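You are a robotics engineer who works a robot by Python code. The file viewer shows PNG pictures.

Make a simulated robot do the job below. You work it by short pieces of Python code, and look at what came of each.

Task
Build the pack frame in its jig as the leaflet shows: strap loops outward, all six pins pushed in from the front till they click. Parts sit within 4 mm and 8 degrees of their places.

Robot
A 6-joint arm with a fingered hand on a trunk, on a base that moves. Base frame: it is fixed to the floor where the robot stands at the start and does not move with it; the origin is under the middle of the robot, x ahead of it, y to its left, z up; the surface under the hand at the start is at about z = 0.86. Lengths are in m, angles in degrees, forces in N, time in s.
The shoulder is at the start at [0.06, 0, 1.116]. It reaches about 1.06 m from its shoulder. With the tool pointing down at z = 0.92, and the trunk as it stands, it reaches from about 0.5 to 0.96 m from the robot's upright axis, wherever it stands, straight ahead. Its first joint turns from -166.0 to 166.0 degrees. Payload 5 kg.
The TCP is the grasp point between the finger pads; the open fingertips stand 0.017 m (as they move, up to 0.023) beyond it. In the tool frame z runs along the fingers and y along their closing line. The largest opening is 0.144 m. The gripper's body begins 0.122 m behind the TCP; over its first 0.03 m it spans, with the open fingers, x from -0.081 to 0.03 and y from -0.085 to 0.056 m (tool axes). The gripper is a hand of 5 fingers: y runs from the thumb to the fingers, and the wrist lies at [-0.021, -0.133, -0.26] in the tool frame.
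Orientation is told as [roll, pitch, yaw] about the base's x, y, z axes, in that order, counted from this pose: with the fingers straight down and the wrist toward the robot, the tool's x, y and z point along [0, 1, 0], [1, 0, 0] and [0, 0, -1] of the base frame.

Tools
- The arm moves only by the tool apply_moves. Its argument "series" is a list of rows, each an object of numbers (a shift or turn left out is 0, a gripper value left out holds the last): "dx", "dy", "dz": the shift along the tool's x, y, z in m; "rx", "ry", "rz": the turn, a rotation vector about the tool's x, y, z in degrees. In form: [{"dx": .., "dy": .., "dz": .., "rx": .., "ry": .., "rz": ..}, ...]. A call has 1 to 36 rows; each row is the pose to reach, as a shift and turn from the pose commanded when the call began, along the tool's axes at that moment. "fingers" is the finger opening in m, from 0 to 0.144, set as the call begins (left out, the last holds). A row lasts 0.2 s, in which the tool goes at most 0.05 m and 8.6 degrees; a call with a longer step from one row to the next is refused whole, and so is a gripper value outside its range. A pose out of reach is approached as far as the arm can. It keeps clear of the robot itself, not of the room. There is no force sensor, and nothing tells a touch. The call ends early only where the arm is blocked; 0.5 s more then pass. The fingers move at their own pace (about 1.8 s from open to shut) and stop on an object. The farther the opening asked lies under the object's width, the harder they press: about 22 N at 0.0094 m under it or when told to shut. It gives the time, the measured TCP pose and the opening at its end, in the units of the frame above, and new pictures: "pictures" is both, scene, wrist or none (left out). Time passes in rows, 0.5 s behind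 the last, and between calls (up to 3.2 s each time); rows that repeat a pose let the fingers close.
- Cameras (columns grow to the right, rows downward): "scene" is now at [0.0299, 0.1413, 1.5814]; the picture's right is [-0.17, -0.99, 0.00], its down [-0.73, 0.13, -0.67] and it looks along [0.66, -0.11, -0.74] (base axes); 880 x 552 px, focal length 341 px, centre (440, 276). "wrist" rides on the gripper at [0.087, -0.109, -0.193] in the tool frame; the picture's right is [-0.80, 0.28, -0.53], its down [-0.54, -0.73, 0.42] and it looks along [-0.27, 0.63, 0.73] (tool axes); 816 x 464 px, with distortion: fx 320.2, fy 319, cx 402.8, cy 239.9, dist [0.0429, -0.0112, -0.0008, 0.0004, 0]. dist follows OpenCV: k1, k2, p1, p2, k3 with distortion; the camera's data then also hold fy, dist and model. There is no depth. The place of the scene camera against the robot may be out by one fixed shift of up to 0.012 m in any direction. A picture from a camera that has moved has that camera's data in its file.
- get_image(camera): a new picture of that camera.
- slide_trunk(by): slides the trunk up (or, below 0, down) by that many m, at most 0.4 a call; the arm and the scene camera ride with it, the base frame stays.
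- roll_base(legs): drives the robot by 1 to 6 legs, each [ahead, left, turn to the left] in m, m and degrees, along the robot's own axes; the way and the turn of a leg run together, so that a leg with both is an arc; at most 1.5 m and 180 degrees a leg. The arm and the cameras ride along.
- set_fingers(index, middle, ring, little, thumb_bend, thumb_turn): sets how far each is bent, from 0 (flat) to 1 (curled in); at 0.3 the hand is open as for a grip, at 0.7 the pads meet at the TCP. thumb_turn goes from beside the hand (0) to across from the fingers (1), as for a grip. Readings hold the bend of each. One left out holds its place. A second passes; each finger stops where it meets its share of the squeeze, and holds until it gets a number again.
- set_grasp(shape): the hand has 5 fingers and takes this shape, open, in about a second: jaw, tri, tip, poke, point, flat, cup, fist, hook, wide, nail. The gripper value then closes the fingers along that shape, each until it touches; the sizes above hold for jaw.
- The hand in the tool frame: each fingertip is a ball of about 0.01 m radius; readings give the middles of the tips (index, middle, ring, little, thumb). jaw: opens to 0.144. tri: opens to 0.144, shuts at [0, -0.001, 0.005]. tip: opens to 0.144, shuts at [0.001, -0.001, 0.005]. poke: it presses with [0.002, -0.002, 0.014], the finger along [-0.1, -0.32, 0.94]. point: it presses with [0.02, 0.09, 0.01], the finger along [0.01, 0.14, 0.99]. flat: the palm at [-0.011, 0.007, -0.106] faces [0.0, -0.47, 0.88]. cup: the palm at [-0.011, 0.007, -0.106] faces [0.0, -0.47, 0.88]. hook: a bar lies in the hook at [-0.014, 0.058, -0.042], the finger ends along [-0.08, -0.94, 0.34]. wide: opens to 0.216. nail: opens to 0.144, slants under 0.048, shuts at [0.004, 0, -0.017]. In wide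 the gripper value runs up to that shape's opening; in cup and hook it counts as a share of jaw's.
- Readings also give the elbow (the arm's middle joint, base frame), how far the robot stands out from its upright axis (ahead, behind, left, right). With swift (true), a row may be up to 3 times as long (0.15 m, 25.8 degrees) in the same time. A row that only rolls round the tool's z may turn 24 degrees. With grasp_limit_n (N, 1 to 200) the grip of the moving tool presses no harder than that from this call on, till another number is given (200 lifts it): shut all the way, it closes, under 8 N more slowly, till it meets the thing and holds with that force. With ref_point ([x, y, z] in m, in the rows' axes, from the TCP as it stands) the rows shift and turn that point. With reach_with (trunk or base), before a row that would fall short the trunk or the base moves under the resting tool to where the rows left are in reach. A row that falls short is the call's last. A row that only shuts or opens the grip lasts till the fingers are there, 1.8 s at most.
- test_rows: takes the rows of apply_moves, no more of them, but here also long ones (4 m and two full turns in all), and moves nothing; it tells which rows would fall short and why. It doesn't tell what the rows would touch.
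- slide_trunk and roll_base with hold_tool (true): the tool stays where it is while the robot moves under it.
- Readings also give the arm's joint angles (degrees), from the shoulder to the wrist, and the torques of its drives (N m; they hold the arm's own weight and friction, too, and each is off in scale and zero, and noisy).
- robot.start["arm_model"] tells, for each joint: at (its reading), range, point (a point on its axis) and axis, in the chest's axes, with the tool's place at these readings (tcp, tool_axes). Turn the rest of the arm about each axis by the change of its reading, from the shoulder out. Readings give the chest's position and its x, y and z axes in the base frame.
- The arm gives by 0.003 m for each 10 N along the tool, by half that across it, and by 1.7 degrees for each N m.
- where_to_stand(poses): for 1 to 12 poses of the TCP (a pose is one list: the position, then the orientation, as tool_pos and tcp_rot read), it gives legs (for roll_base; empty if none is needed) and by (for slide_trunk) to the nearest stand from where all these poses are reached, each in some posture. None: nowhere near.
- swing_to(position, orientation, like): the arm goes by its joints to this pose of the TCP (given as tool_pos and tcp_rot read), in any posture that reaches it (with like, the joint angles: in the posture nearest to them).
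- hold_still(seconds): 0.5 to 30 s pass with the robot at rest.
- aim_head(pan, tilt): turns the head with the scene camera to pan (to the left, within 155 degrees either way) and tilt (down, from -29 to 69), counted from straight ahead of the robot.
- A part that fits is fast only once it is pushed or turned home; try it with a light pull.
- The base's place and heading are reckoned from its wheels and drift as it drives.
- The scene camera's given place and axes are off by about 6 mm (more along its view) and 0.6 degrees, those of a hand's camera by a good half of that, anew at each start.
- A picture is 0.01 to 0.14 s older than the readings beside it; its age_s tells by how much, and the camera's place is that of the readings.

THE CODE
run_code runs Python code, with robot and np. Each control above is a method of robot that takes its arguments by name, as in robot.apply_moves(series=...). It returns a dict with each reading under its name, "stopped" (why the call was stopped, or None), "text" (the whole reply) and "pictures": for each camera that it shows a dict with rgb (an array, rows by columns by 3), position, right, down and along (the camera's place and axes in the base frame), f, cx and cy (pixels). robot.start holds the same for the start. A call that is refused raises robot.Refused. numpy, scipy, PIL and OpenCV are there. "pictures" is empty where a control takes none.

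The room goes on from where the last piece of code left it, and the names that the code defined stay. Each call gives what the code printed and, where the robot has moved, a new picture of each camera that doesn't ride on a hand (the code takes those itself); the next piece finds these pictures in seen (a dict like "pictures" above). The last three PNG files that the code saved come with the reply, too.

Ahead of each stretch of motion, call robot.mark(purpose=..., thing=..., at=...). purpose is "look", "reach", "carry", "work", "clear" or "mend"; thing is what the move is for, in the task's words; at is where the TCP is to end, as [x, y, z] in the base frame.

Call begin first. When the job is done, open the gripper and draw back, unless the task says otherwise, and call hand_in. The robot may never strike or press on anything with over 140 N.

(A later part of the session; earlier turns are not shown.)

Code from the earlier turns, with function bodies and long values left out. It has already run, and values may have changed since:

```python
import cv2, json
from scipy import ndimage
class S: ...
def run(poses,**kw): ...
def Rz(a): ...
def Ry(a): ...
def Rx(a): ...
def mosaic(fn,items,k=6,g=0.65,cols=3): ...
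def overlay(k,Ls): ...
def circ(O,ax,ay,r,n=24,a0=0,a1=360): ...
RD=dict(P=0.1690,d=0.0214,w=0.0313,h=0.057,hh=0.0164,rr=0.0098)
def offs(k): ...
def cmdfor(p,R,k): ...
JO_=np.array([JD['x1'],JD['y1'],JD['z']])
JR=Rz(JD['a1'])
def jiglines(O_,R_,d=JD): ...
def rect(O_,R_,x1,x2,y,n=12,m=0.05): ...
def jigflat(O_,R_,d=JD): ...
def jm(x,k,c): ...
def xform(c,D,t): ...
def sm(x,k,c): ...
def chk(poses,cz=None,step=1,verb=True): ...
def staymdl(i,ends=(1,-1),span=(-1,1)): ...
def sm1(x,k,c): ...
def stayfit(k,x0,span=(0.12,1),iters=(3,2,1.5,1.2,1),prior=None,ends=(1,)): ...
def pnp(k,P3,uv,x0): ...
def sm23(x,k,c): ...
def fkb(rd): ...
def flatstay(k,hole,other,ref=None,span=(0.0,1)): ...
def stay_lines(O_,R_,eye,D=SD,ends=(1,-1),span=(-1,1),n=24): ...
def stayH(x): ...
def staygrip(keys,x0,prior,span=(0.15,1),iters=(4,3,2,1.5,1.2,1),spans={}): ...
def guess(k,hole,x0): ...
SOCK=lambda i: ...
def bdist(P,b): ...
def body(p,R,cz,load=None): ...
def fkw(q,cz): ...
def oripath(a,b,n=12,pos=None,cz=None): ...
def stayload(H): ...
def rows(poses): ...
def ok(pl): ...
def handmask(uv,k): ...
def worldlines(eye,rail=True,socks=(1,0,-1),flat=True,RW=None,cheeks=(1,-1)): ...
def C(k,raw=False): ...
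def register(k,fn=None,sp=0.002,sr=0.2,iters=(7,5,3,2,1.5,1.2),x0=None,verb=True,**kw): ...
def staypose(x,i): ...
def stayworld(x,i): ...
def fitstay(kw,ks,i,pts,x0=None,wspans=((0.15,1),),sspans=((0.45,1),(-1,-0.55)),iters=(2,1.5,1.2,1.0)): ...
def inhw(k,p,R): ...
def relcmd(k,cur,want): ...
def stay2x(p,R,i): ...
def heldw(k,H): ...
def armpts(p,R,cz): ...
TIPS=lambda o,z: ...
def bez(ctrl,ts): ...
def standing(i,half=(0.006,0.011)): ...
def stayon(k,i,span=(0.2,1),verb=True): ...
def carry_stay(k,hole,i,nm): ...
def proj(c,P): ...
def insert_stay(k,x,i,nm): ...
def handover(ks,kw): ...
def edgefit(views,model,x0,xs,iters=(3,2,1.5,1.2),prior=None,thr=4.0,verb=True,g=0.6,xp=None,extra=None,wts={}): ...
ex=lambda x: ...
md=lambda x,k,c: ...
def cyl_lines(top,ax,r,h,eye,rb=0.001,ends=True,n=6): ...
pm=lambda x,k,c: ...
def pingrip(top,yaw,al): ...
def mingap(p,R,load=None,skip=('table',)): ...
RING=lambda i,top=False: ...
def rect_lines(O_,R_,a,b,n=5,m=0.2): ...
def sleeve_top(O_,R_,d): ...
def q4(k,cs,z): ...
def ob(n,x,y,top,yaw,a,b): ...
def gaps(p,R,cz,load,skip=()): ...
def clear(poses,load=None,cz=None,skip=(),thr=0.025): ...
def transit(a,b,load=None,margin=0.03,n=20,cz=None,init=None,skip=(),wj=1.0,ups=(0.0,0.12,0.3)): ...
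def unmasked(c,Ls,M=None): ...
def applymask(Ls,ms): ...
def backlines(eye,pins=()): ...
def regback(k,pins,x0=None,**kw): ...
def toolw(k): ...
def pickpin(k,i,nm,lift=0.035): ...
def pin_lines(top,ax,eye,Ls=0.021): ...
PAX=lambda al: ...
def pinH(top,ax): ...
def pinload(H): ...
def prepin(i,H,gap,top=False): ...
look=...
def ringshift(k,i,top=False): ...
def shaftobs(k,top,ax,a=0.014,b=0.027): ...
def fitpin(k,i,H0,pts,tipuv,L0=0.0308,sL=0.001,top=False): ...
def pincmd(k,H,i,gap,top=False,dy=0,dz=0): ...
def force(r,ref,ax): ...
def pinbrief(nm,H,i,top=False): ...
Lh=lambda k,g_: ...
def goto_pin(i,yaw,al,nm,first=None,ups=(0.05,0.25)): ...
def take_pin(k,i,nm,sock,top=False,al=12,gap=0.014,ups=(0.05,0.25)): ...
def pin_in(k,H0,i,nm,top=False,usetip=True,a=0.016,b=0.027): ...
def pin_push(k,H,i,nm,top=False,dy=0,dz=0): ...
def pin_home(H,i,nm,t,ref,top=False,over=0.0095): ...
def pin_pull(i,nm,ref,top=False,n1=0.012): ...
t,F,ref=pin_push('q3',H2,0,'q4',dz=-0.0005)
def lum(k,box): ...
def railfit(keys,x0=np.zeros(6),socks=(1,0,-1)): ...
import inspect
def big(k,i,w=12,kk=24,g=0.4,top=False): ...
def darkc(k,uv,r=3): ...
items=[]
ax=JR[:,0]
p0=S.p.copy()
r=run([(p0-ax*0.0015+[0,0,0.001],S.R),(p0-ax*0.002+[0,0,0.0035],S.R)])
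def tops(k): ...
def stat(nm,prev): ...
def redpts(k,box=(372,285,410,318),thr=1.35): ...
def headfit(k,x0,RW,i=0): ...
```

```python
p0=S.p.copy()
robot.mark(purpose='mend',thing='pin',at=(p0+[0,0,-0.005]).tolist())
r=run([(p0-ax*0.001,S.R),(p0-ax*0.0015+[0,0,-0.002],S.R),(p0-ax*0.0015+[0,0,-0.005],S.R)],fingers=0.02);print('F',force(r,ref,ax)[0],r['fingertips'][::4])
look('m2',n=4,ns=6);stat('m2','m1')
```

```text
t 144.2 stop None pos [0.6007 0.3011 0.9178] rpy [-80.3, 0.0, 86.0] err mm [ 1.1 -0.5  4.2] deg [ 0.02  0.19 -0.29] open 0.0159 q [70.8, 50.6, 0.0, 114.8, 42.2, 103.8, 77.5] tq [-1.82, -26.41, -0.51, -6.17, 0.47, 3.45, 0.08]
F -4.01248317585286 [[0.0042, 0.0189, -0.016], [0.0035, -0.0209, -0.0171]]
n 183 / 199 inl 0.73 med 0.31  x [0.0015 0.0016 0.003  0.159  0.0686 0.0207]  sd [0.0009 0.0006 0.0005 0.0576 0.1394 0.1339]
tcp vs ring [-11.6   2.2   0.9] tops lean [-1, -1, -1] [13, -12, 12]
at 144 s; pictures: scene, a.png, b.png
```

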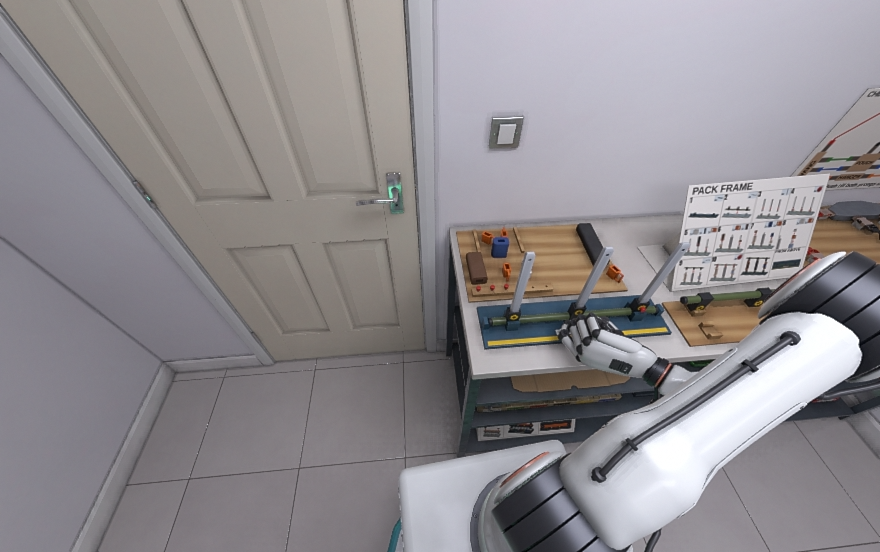

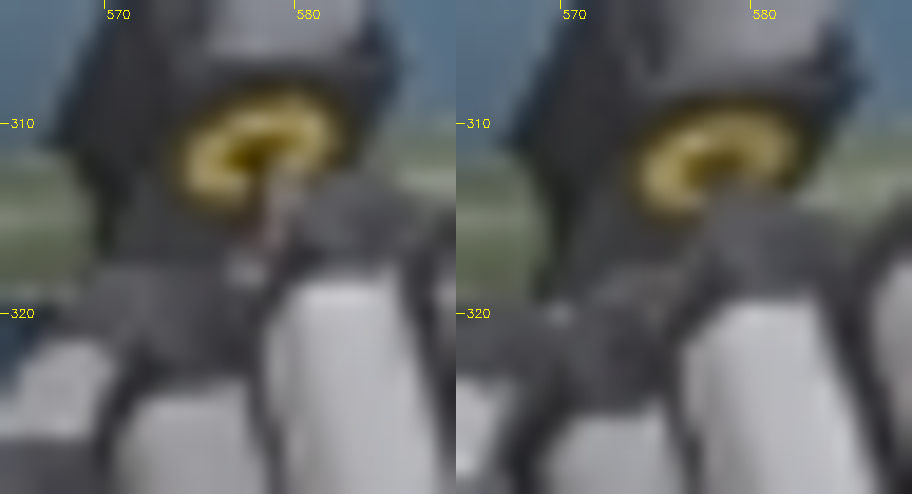

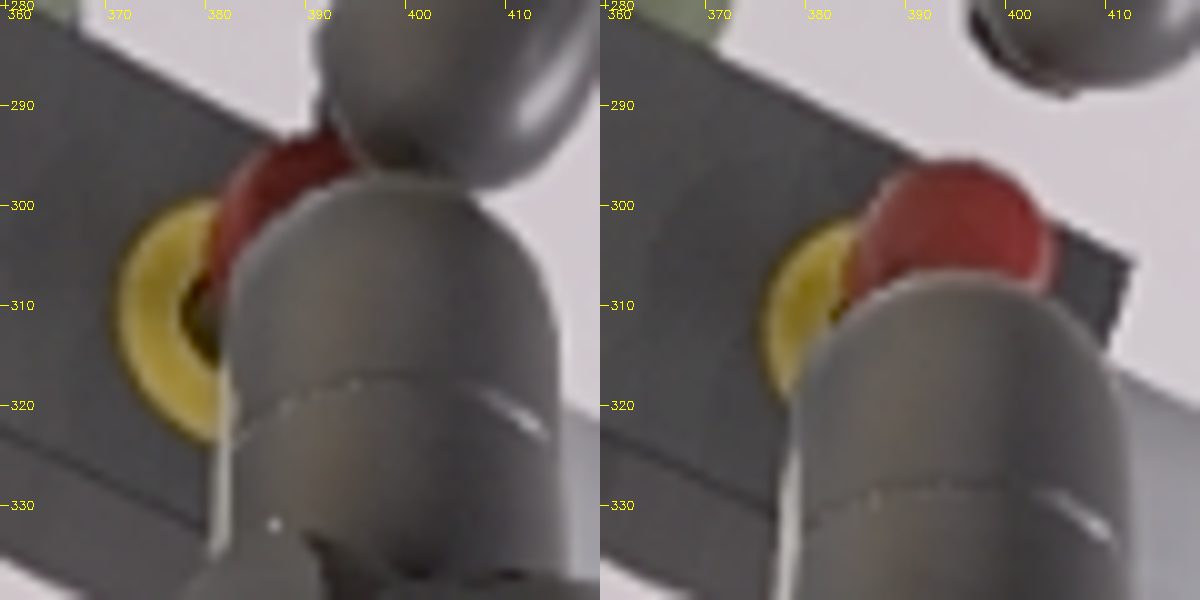

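```python
k='m2';ringshift(k,0)
cw=C(k);tp_,tR_=toolw(k)
def pinhang(k,i,top=False,x0=(0.022,-5,0,0,0),pr=(0.004,8,3,0.0005,0.0005)):
    cw=C(k);RG=RING(i,top)
    def mk(x): a=JR@np.array([1,np.tan(np.radians(x[2])),-np.tan(np.radians(x[1]))]);a/=np.linalg.norm(a);return RG+JR@[0,x[3],x[4]]-a*x[0],a
    def ls(x):
        t,a=mk(x);L=cyl_lines(t,a,0.0062,0.0102,cw['position'],n=8);return [np.vstack([np.linspace(l[j],l[j+1],3)[:2] for j in range(len(l)-1)]) for l in L]
    tp_,tR_=toolw(k);ft=np.array(S.pics[k]['rd']['fingertips']);M=np.zeros((464,816),np.uint8)
    f=proj(cw,tp_+tR_@ft[4])[0];cv2.circle(M,(int(round(f[0])),int(round(f[1]))),18,1,-1);M[int(f[1]):,int(f[0])-17:int(f[0])+17]=1
    ms=unmasked(cw,ls(np.array(x0)),M)
    x=edgefit([k],lambda x,k_,c_:applymask(ls(x),ms),x0,[.001,.5,.5,.001,.001],iters=(3,2,1.5,1.2,1),prior=pr,g=0.7,thr=3)
    return x,mk(x),applymask(ls(x),ms)
x,(t,a),Ls=pinhang('m2',0)
print('head top vs ring',np.round(JR.T@(t-RING(0))*1e3,1),'in tool',np.round(inhw(k,t,np.eye(3))[0]*1e3,1),'axis in tool',tR_.T@a,'tcp',np.round(JR.T@(tp_-RING(0))*1e3,1))
mosaic('b.png',[(S.pics[k],(365,282,415,332)),(S.pics[k],(365,282,415,332),overlay(k,Ls+[circ(RING(0),JR[:,1],JR[:,2],RD['rr'])]))],k=18,g=0.6)
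```

```text
m2 ring off [0.15 0.72 9.64]
n 32 / 36 inl 0.75 med 0.34  x [ 0.0208 -7.3685  0.5111 -0.0001 -0.0001]  sd [0.0017 1.7961 2.7688 0.0005 0.0005]
head top vs ring [-20.7  -0.2  -2.8] in tool [ 4.4 -2.2 -8.5] axis in tool [-0.296  -0.0007  0.9552] tcp [-11.6   2.1   0.1]
at 144 s; pictures: b.png
```

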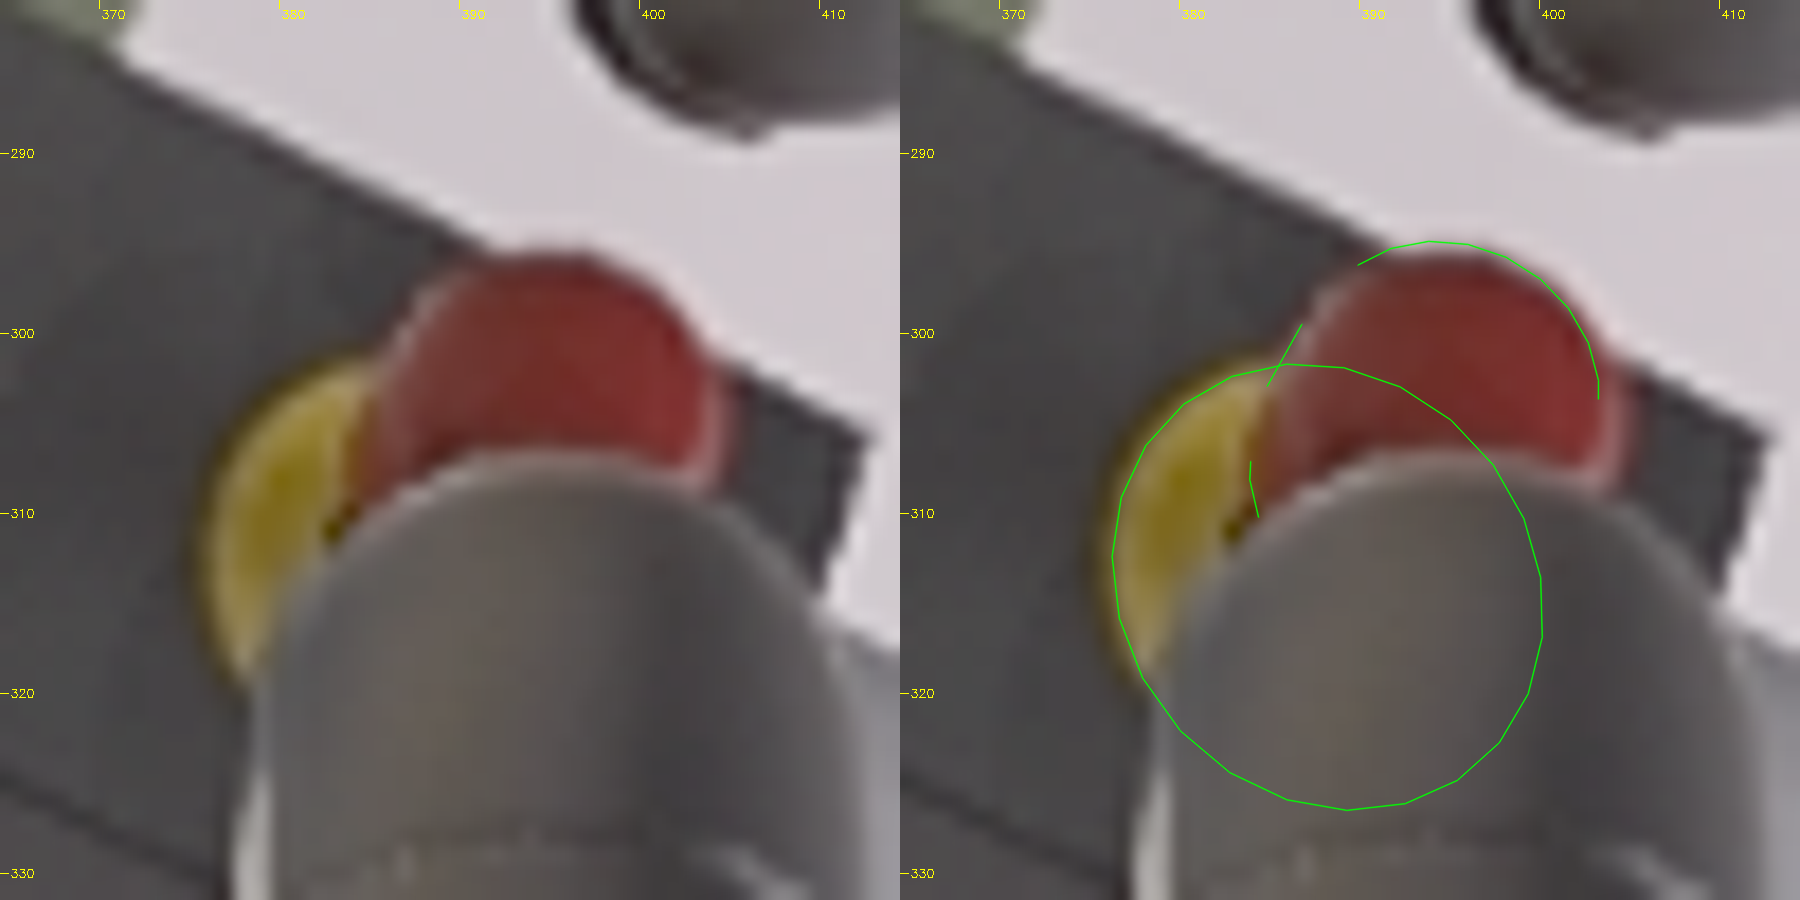

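```python
p0=S.p.copy()
robot.mark(purpose='mend',thing='pin',at=(p0+ax*0.005).tolist())
run([(p0+[0,0,-0.0013],S.R)])
r=run([(S.p,S.R)],fingers=0.0,grasp_limit_n=12);print(r['fingertips'][::4])
look('m3',n=3,ns=3);stat('m3','m2')
```

```text
t 144.9 stop None pos [0.6    0.2983 0.9163] rpy [-80.3, 0.0, 86.0] err mm [ 0.4 -3.3  4. ] deg [ 0.02  0.19 -0.29] open 0.0196 q [70.8, 50.8, 0.0, 114.6, 42.1, 103.8, 77.5] tq [-1.36, -26.69, 0.07, -5.34, 0.44, 3.71, 0.02]
t 146.4 stop None pos [0.5985 0.2984 0.916 ] rpy [-80.3, 0.0, 86.0] err mm [-1.1 -3.2  3.7] deg [ 0.02  0.19 -0.29] open 0.0034 q [70.9, 50.8, 0.0, 114.6, 42.1, 103.8, 77.5] tq [-1.36, -26.27, -0.17, -5.02, 0.52, 3.56, -0.05]
[[0.0048, 0.01, -0.0146], [0.0027, -0.0163, -0.0169]]
n 111 / 198 inl 0.74 med 0.2  x [ 0.0008  0.0017 -0.0005 -0.0044  0.0318 -0.01  ]  sd [0.0009 0.0005 0.0006 0.1089 0.1414 0.1335]
tcp vs ring [-13.7   0.7  -4. ] tops lean [4, 4, 3] [-1, -1, -1]
at 146 s; pictures: scene, a.png, b.png
```

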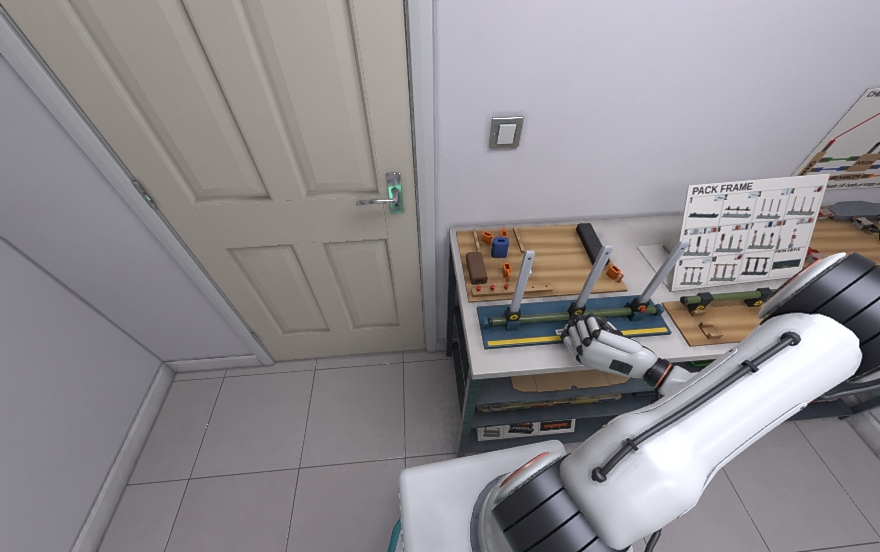

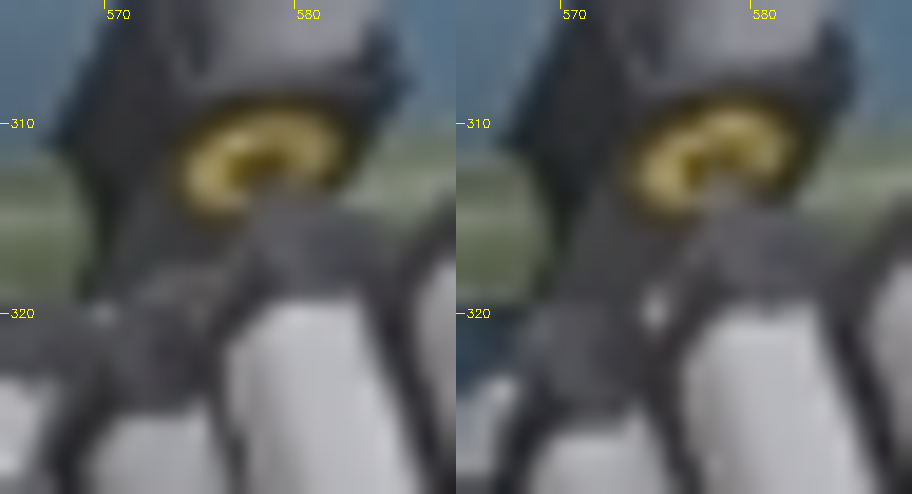

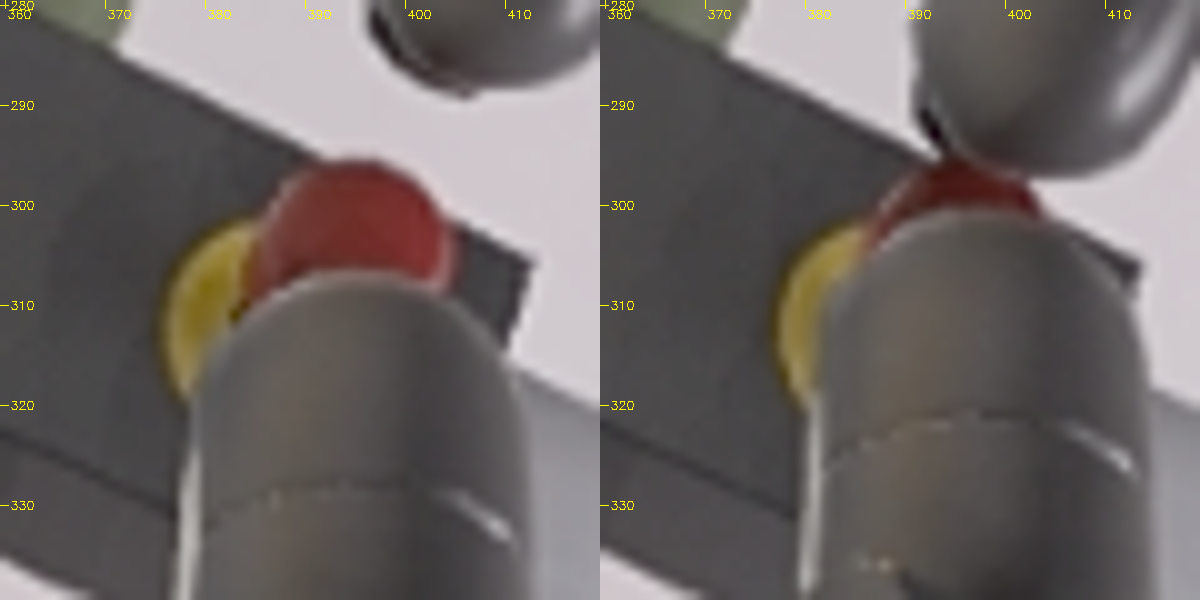

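```python
p0=S.p.copy()
r=run([(p0+[0,0,0.002],S.R),(p0+ax*0.001+[0,0,0.004],S.R),(p0+ax*0.003+[0,0,0.004],S.R)]);print(r['fingertips'][::4])
look('m4',n=3,ns=3);stat('m4','m3')
```

```text
t 147.6 stop None pos [0.6014 0.2999 0.9201] rpy [-80.2, 0.1, 86.0] err mm [-1.2 -1.4  3.8] deg [-0.07  0.3  -0.29] open 0.0034 q [70.6, 50.2, 0.0, 114.8, 42.4, 103.8, 77.9] tq [-2.44, -26.59, -0.42, -6.3, 0.85, 3.91, 0.03]
[[0.0051, 0.01, -0.0164], [0.0027, -0.0163, -0.0169]]
n 181 / 209 inl 0.7 med 0.3  x [ 0.001   0.0033  0.0022  0.0727 -0.0085  0.0229]  sd [0.001  0.0006 0.0005 0.0497 0.1357 0.1369]
tcp vs ring [-10.5   2.1   3.7] tops lean [12, 12, 11] [4, 4, 3]
at 148 s; pictures: scene, a.png, b.png
```

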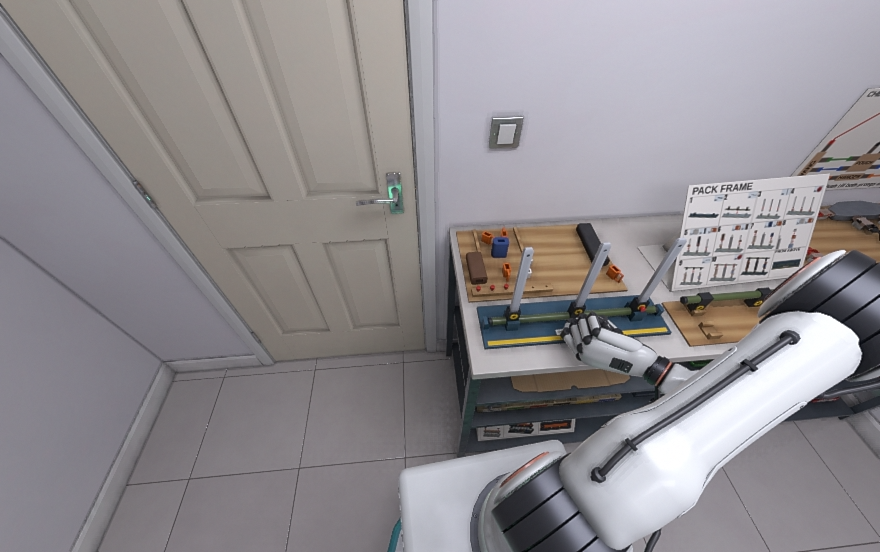

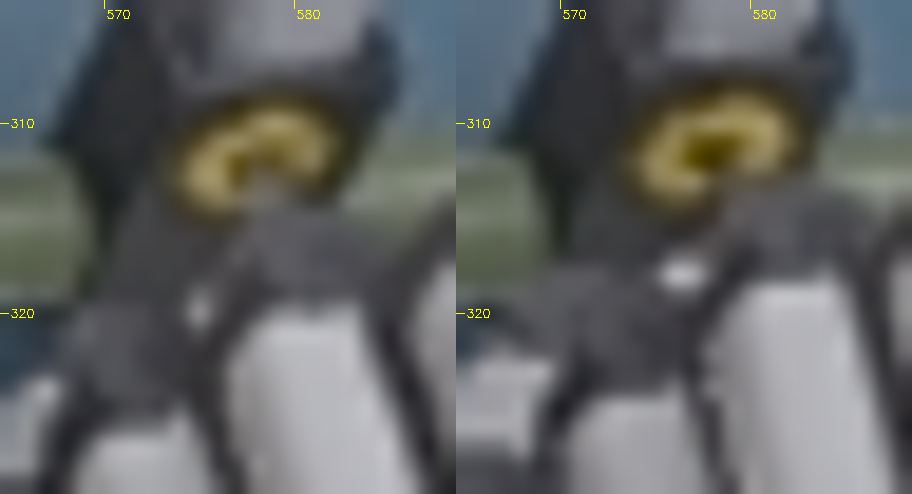

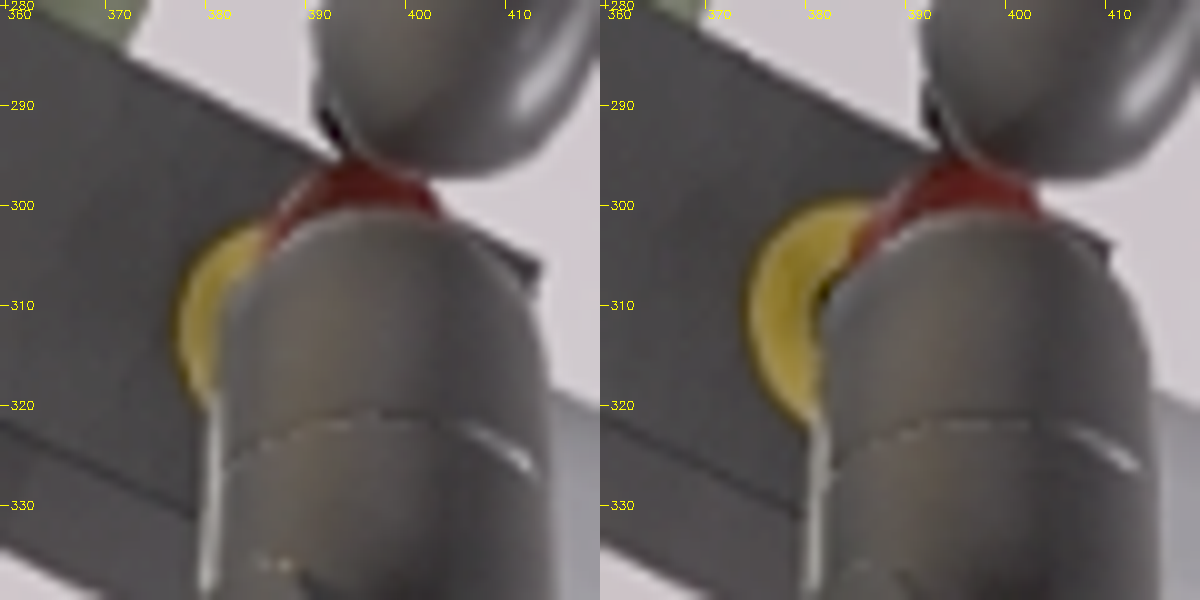

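```python
for k in ['sp5','sp6','sp7','sp8','sp9','sp10','sp11','sq3','sq4']: print(k,tops(k))
for k in ['p5','p6','p7','p8','p9','p10','q3','q4','m1','m2','m3','m4']:
    c=S.pics[k];rd=c['rd'];print(k,np.round(c['cp']*1e3,1),np.round((np.array(rd['tool_pos'])-c['cp'])*1e3,1),rd['joint torques'],rd['joint angles'])
```

```text
sp5 [0, -1, -1]
sp6 [1, 0, 1]
sp7 [10, -9, 11]
sp8 [10, 10, 11]
sp9 [9, -10, 12]
sp10 [-7, -7, -7]
sp11 [1, 0, 0]
sq3 [-1, -1, -1]
sq4 [12, -4, 11]
p5 [574.6 131.9 915.3] [ 1.  -0.9  4.2] [-1.12, -33.78, 0.16, -9.87, 1.41, 3.69, -0.09] [78.8, 60.1, 0.0, 88.3, 34.5, 111.9, 89.6]
p6 [588.6 131.7 915. ] [-0.1 -1.6  2.2] [-2.24, -33.38, -0.2, -9.23, 1.81, 3.82, -0.02] [77.5, 60.6, 0.0, 87.6, 36.0, 111.0, 90.6]
p7 [601.1 130.7 915. ] [-2.4 -2.6  3.9] [-4.11, -32.99, -0.5, -11.8, 2.61, 3.93, -0.12] [76.5, 60.6, 0.0, 87.1, 37.2, 110.4, 91.6]
p8 [604.6 130.4 915. ] [-3.7 -1.5  5.7] [-4.85, -33.33, 0.45, -11.27, 2.74, 3.77, -0.1] [76.2, 60.7, 0.0, 86.8, 37.4, 110.3, 91.9]
p9 [608.1 130.2 915. ] [-6.6 -1.2  3.9] [-8.27, -31.76, -0.52, -11.17, 3.14, 3.3, -0.22] [76.1, 60.8, 0.0, 86.7, 37.7, 110.1, 92.0]
p10 [596.1 131.1 915. ] [ 2.2 -2.1  3.6] [-0.25, -31.6, 0.36, -9.42, 0.77, 3.51, 0.08] [76.7, 60.7, 0.0, 87.2, 37.0, 110.6, 91.2]
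q3 [586.3 303.2 914.4] [-0.7 -3.8  2.5] [-1.94, -26.24, -0.12, -6.26, 0.56, 3.48, 0.12] [72.4, 50.2, 0.0, 115.8, 40.5, 104.1, 76.6]
q4 [603.1 301.3 915.1] [-2.3 -1.   3.5] [-3.28, -26.77, -0.08, -6.17, 1.12, 3.66, -0.09] [70.6, 50.3, 0.0, 114.8, 42.4, 103.7, 77.9]
m1 [601.1 301.5 918.6] [ 0.1 -2.5  4.2] [-1.68, -25.77, -0.01, -6.74, 0.71, 3.72, -0.05] [70.6, 49.8, 0.0, 115.1, 42.3, 103.8, 78.0]
m2 [599.6 301.6 913.6] [ 1.1 -0.5  4.2] [-1.82, -26.41, -0.51, -6.17, 0.47, 3.45, 0.08] [70.8, 50.6, 0.0, 114.8, 42.2, 103.8, 77.5]
m3 [599.6 301.6 912.3] [-1.1 -3.2  3.7] [-1.36, -26.27, -0.17, -5.02, 0.52, 3.56, -0.05] [70.9, 50.8, 0.0, 114.6, 42.1, 103.8, 77.5]
m4 [602.6 301.3 916.3] [-1.2 -1.4  3.8] [-2.44, -26.59, -0.42, -6.3, 0.85, 3.91, 0.03] [70.6, 50.2, 0.0, 114.8, 42.4, 103.8, 77.9]
at 148 s; pictures: none, as the robot has not moved
```

```python
p0=S.p.copy();robot.mark(purpose='work',thing='pin',at=(p0+ax*0.015).tolist())
r=run([(p0+ax*d,S.R) for d in(0.001,0.004,0.007)],fingers=0.0,grasp_limit_n=20);print(r['fingertips'][::4],r['joint torques'])
look('m5',n=3,ns=3);stat('m5','m4')
```

```text
t 148.5 stop None pos [0.6077 0.2981 0.9193] rpy [-80.3, 0.0, 86.0] err mm [-1.9 -2.7  3. ] deg [ 0.02  0.19 -0.29] open 0.0028 q [69.8, 50.3, 0.0, 114.4, 43.1, 103.7, 78.3] tq [-2.66, -26.78, 0.36, -6.2, 1.0, 3.76, -0.05]
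[[0.0048, 0.0097, -0.015], [0.0027, -0.0163, -0.0169]] [-2.66, -26.78, 0.36, -6.2, 1.0, 3.76, -0.05]
n 184 / 212 inl 0.65 med 0.35  x [ 0.0008  0.003   0.002  -0.0169  0.0053  0.0265]  sd [0.001  0.0006 0.0004 0.0468 0.1366 0.1374]
tcp vs ring [-4.4  2.6  3.8] tops lean [13, 12, 12] [12, 12, 11]
at 149 s; pictures: scene, a.png, b.png
```

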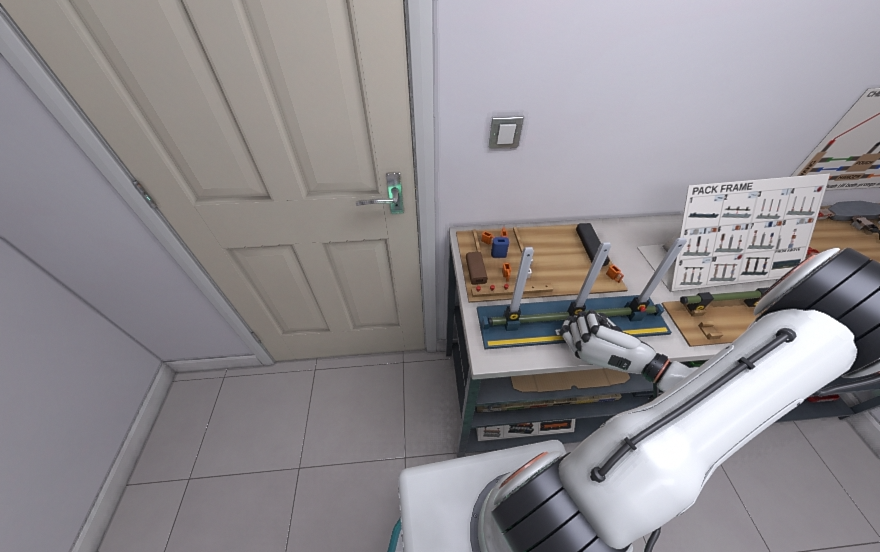

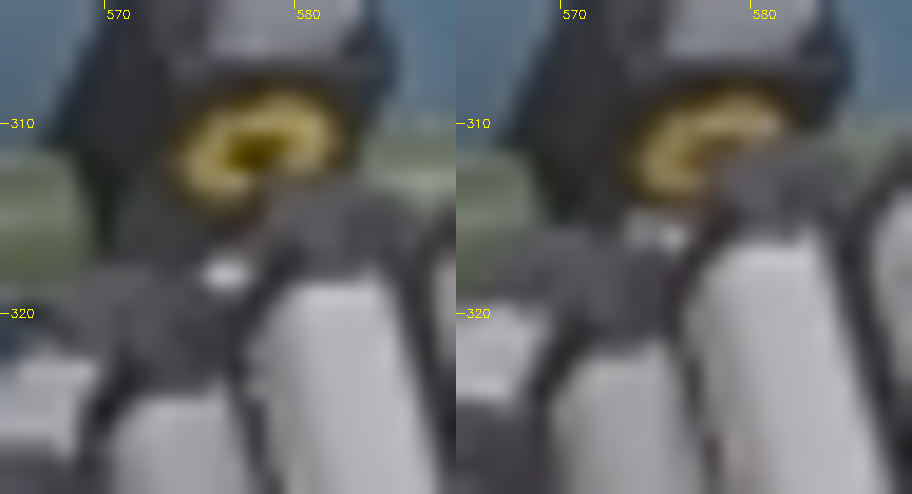

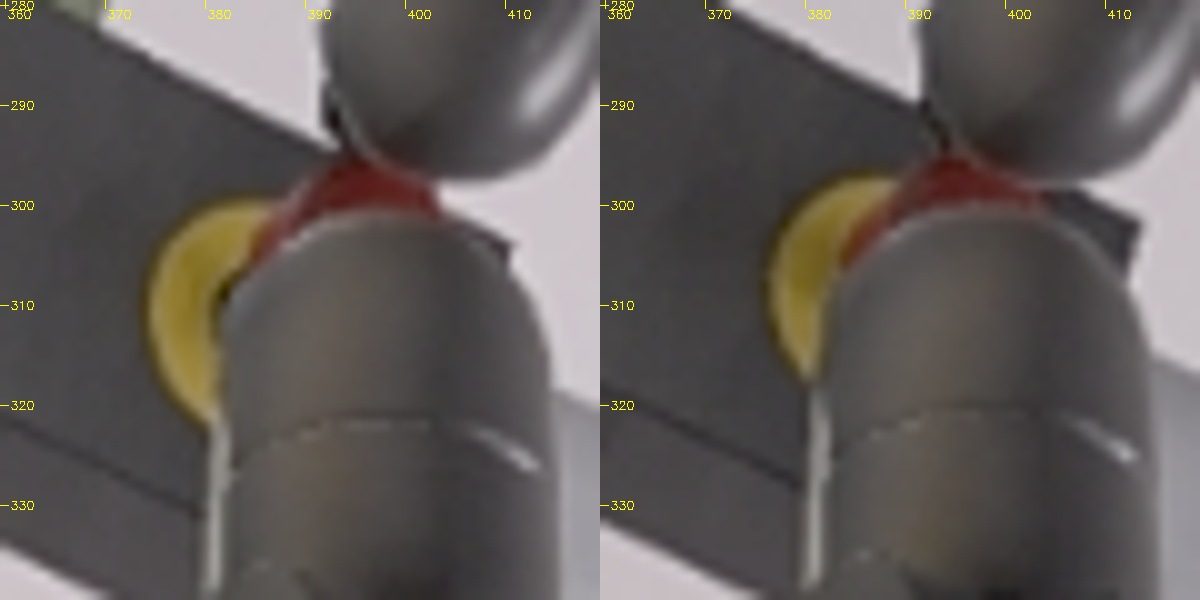

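```python
p0=S.p.copy();r5=S.last
r=run([(p0+ax*d,S.R) for d in(0.003,0.0065,0.0095,0.0115)]);print(r['fingertips'][::4],r['joint torques'],force(r,r5,ax)[0])
look('m6',n=3,ns=3);stat('m6','m5')
mosaic('b.png',[(S.pics[k],(360,280,420,340)) for k in ['m5','m6','p9']],k=10,g=0.6,cols=3)
```

```text
t 149.6 stop None pos [0.6148 0.2983 0.9213] rpy [-80.1, -0.1, 86.0] err mm [-6.2 -1.6  5. ] deg [ 0.14  0.38 -0.29] open 0.004 q [68.9, 50.4, 0.0, 113.8, 44.1, 103.4, 79.1] tq [-5.23, -29.74, -0.54, -10.35, 3.42, 4.94, -0.36]
[[0.0041, 0.0098, -0.0161], [0.0038, -0.0159, -0.0181]] [-5.23, -29.74, -0.54, -10.35, 3.42, 4.94, -0.36] 15.717739156513804
n 181 / 213 inl 0.6 med 0.41  x [0.0006 0.002  0.0037 0.0652 0.0052 0.0396]  sd [0.001  0.0005 0.0004 0.0532 0.1378 0.138 ]
tcp vs ring [2.8 3.  4.4] tops lean [13, -4, 13] [13, 12, 12]
at 150 s; pictures: scene, a.png, b.png
```

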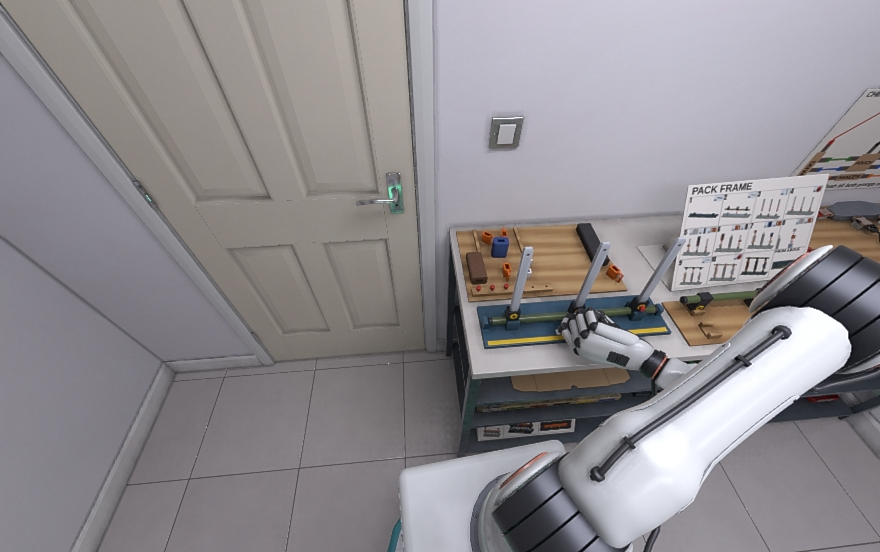

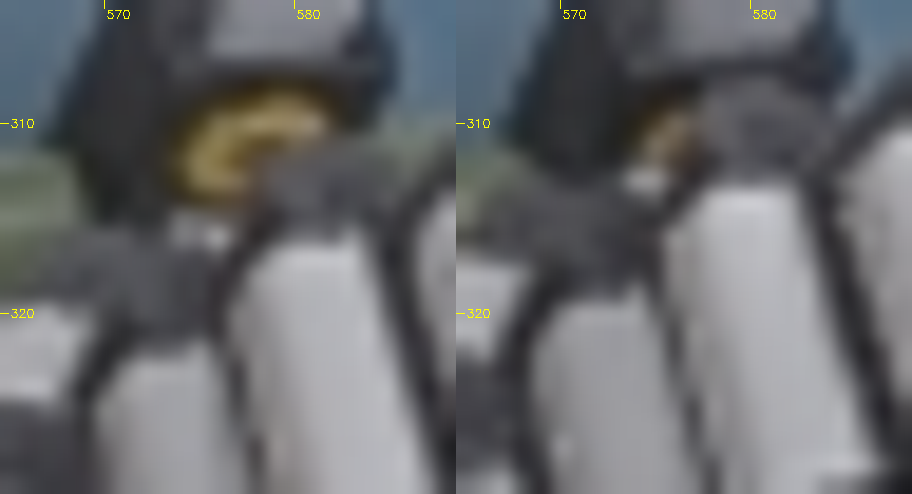

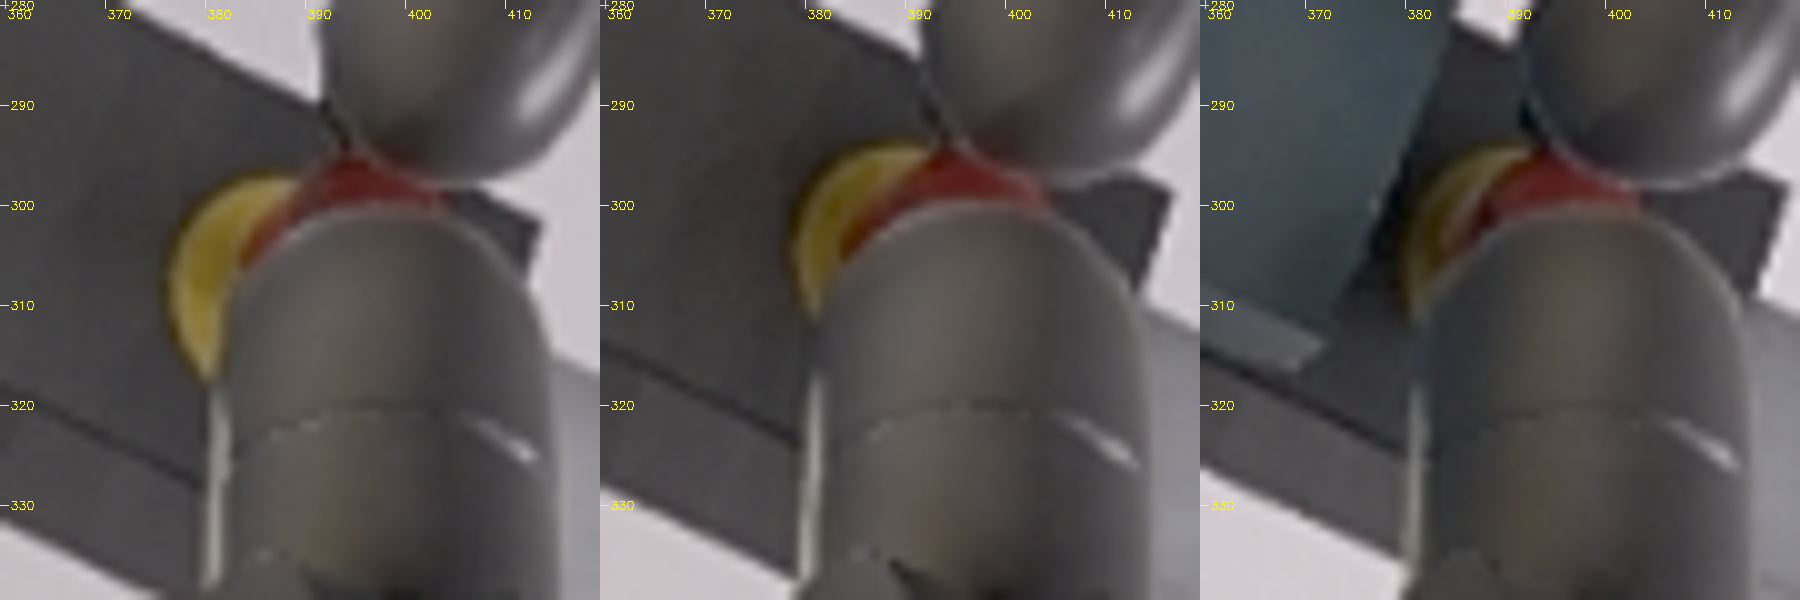

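```python
pin_pull(0,'m7',r5)
print(tops('sm7'))
bs=lambda i:(lambda u,v:(int(u)-12,int(v)-10,int(u)+12,int(v)+12))(*proj(C('sm7'),RING(i))[0])
mosaic('a.png',[(S.pics['sm7'],bs(0)),(S.pics['sm7'],bs(-1))],k=20,g=0.7)
mosaic('c.png',[(S.pics[k],(350,280,420,340)) for k in ['m7','p11']],k=10,g=0.6,cols=3)
```

```text
t 151.7 stop None pos [0.5901 0.3001 0.9205] rpy [-80.3, 0.2, 85.9] err mm [-1.  -2.2  4.2] deg [-0.18  0.2  -0.39] open 0.0 q [71.9, 49.9, 0.0, 115.7, 41.0, 104.1, 77.0] tq [-1.65, -25.32, -0.39, -6.22, 0.32, 3.55, 0.01]
[[0.0059, 0.0069, -0.0163], [0.003, -0.0123, -0.0184]]
n 184 / 204 inl 0.75 med 0.19  x [0.0015 0.003  0.0023 0.0077 0.0248 0.0215]  sd [0.001  0.0006 0.0005 0.044  0.1381 0.1374]
[0, 1, 0]
at 152 s; pictures: scene, b.png, a.png, c.png
```

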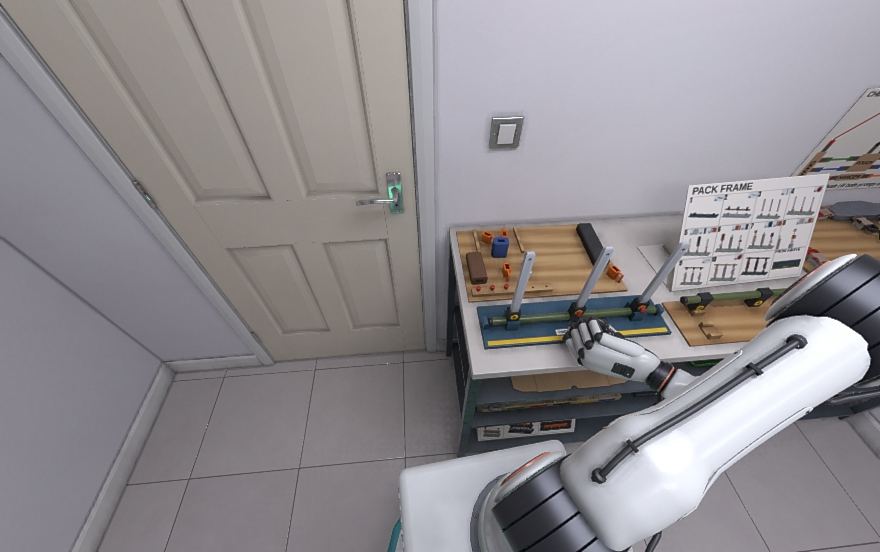

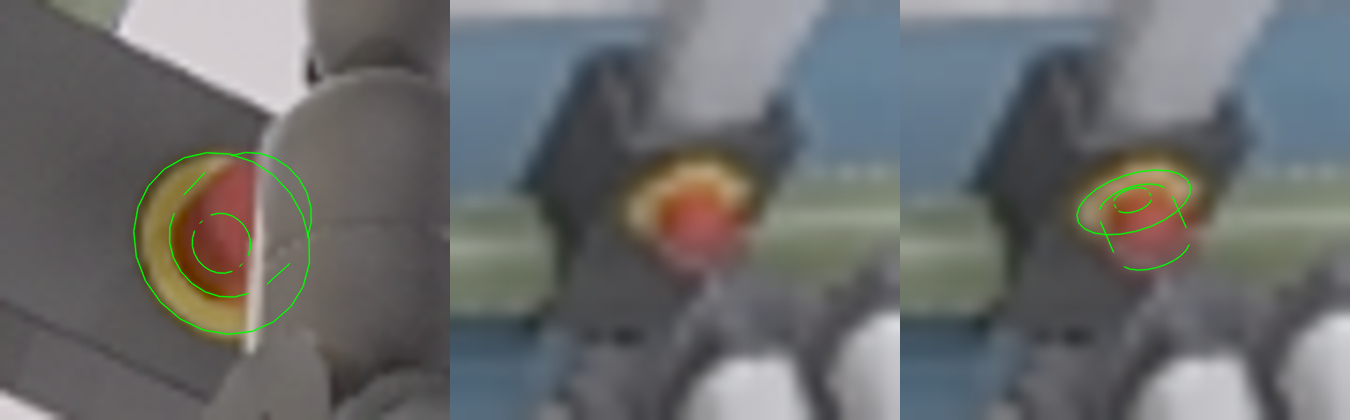

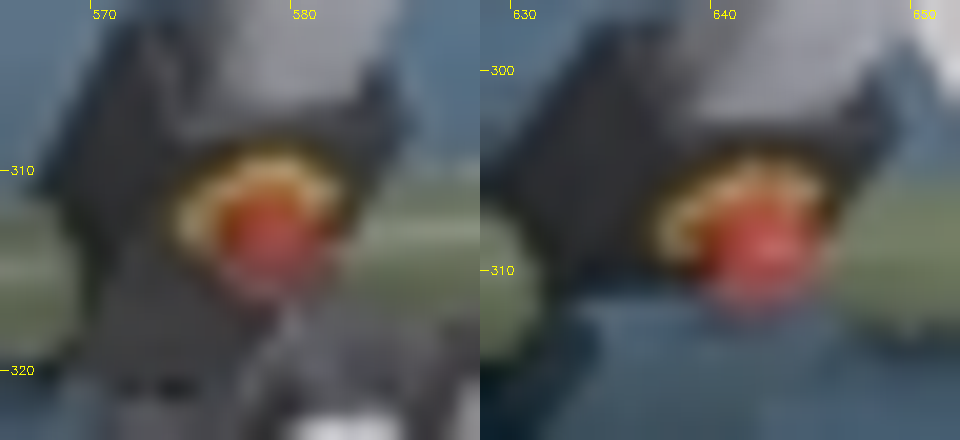

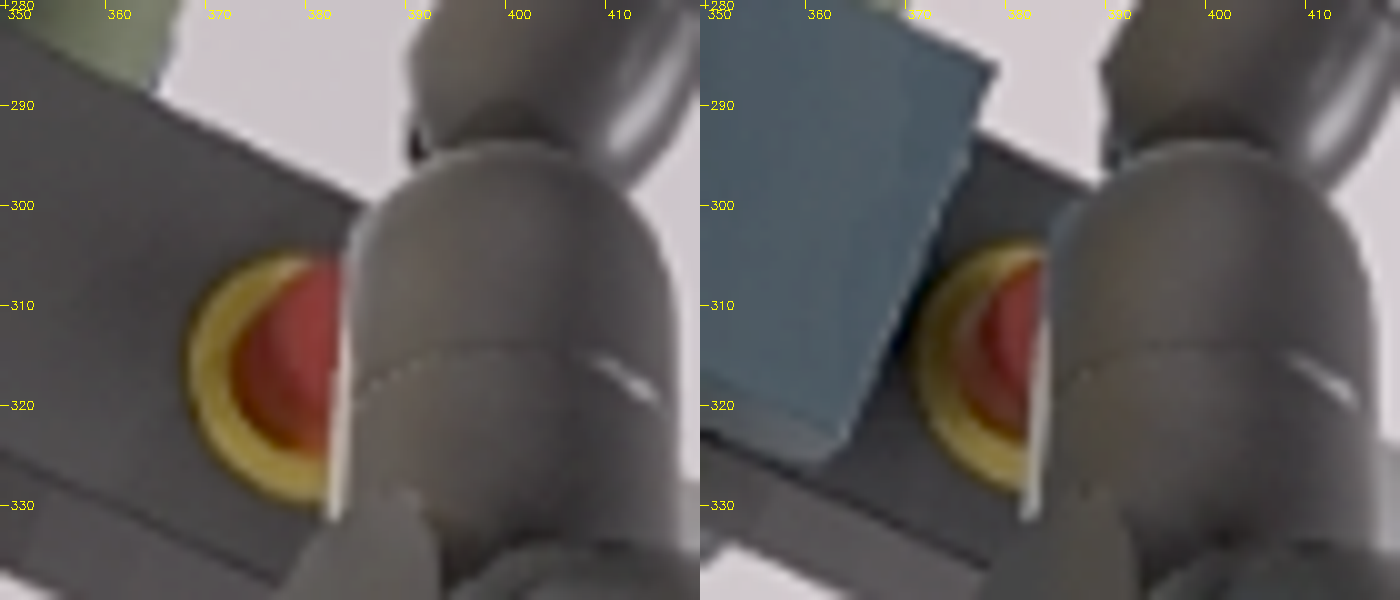

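```python
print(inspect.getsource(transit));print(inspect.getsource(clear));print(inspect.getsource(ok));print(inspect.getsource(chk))
goto_pin(3,-165,12,'r1')
```

```text
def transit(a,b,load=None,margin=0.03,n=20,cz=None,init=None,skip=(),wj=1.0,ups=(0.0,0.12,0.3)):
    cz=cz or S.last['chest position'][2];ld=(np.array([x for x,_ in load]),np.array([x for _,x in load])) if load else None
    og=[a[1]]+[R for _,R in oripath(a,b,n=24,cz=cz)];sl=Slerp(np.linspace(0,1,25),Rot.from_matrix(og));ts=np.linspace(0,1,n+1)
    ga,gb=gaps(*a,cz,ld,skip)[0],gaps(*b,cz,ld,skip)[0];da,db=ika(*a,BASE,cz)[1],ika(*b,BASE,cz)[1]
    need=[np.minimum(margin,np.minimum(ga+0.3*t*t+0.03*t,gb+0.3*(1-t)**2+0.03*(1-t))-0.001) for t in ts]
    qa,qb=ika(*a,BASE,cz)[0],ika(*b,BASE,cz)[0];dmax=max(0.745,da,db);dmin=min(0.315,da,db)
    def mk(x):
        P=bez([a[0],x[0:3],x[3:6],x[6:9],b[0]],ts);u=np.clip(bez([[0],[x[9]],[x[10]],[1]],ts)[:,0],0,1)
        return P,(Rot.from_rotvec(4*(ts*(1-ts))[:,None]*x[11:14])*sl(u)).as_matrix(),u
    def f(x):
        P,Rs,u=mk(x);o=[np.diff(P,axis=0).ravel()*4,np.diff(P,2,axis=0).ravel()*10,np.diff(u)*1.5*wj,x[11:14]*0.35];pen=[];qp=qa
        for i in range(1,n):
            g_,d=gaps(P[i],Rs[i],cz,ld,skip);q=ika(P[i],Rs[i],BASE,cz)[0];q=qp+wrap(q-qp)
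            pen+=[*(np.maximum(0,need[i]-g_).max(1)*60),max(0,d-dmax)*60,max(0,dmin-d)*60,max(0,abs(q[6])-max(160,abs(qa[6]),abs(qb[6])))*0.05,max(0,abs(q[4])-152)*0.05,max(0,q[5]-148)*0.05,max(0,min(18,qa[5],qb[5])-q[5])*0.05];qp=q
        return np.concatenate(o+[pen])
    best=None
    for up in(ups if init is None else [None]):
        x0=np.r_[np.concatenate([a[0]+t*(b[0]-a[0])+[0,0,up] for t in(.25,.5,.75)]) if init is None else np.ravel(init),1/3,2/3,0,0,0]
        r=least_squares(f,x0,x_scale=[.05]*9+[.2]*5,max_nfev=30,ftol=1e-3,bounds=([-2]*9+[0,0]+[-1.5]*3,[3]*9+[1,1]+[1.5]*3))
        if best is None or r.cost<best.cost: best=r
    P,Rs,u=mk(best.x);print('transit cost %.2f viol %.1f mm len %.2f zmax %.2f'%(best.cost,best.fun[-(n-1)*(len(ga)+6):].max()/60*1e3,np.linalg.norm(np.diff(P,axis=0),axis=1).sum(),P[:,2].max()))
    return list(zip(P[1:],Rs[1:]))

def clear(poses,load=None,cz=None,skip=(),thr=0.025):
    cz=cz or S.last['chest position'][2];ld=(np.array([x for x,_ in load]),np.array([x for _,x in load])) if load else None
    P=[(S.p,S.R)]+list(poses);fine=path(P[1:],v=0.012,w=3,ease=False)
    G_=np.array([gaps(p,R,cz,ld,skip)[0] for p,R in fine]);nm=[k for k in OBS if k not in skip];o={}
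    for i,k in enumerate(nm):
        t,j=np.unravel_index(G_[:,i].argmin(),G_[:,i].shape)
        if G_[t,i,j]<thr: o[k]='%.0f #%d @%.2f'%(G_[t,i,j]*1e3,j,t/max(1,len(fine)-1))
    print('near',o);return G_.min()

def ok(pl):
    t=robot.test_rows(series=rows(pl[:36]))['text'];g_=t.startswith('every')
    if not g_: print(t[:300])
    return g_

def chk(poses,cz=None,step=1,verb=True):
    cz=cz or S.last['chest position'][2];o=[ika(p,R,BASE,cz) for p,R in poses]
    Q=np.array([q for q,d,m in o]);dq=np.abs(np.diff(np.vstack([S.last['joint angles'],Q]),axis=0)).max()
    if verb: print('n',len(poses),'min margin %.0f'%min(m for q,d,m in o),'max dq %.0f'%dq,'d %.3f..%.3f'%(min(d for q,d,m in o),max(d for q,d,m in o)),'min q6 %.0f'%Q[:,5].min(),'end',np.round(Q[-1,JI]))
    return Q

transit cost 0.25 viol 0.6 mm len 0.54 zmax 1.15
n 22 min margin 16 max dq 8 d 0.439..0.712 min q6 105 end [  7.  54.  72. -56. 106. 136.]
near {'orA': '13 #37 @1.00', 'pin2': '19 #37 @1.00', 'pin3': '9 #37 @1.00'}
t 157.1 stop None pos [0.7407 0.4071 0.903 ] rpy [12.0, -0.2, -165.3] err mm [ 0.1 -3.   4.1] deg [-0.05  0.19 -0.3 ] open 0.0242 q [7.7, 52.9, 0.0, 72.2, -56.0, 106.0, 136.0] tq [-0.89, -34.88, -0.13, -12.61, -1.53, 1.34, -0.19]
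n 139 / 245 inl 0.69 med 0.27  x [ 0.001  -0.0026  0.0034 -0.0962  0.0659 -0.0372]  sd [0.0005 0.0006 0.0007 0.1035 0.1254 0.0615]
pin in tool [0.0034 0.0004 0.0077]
at 157 s; pictures: scene, a.png
```

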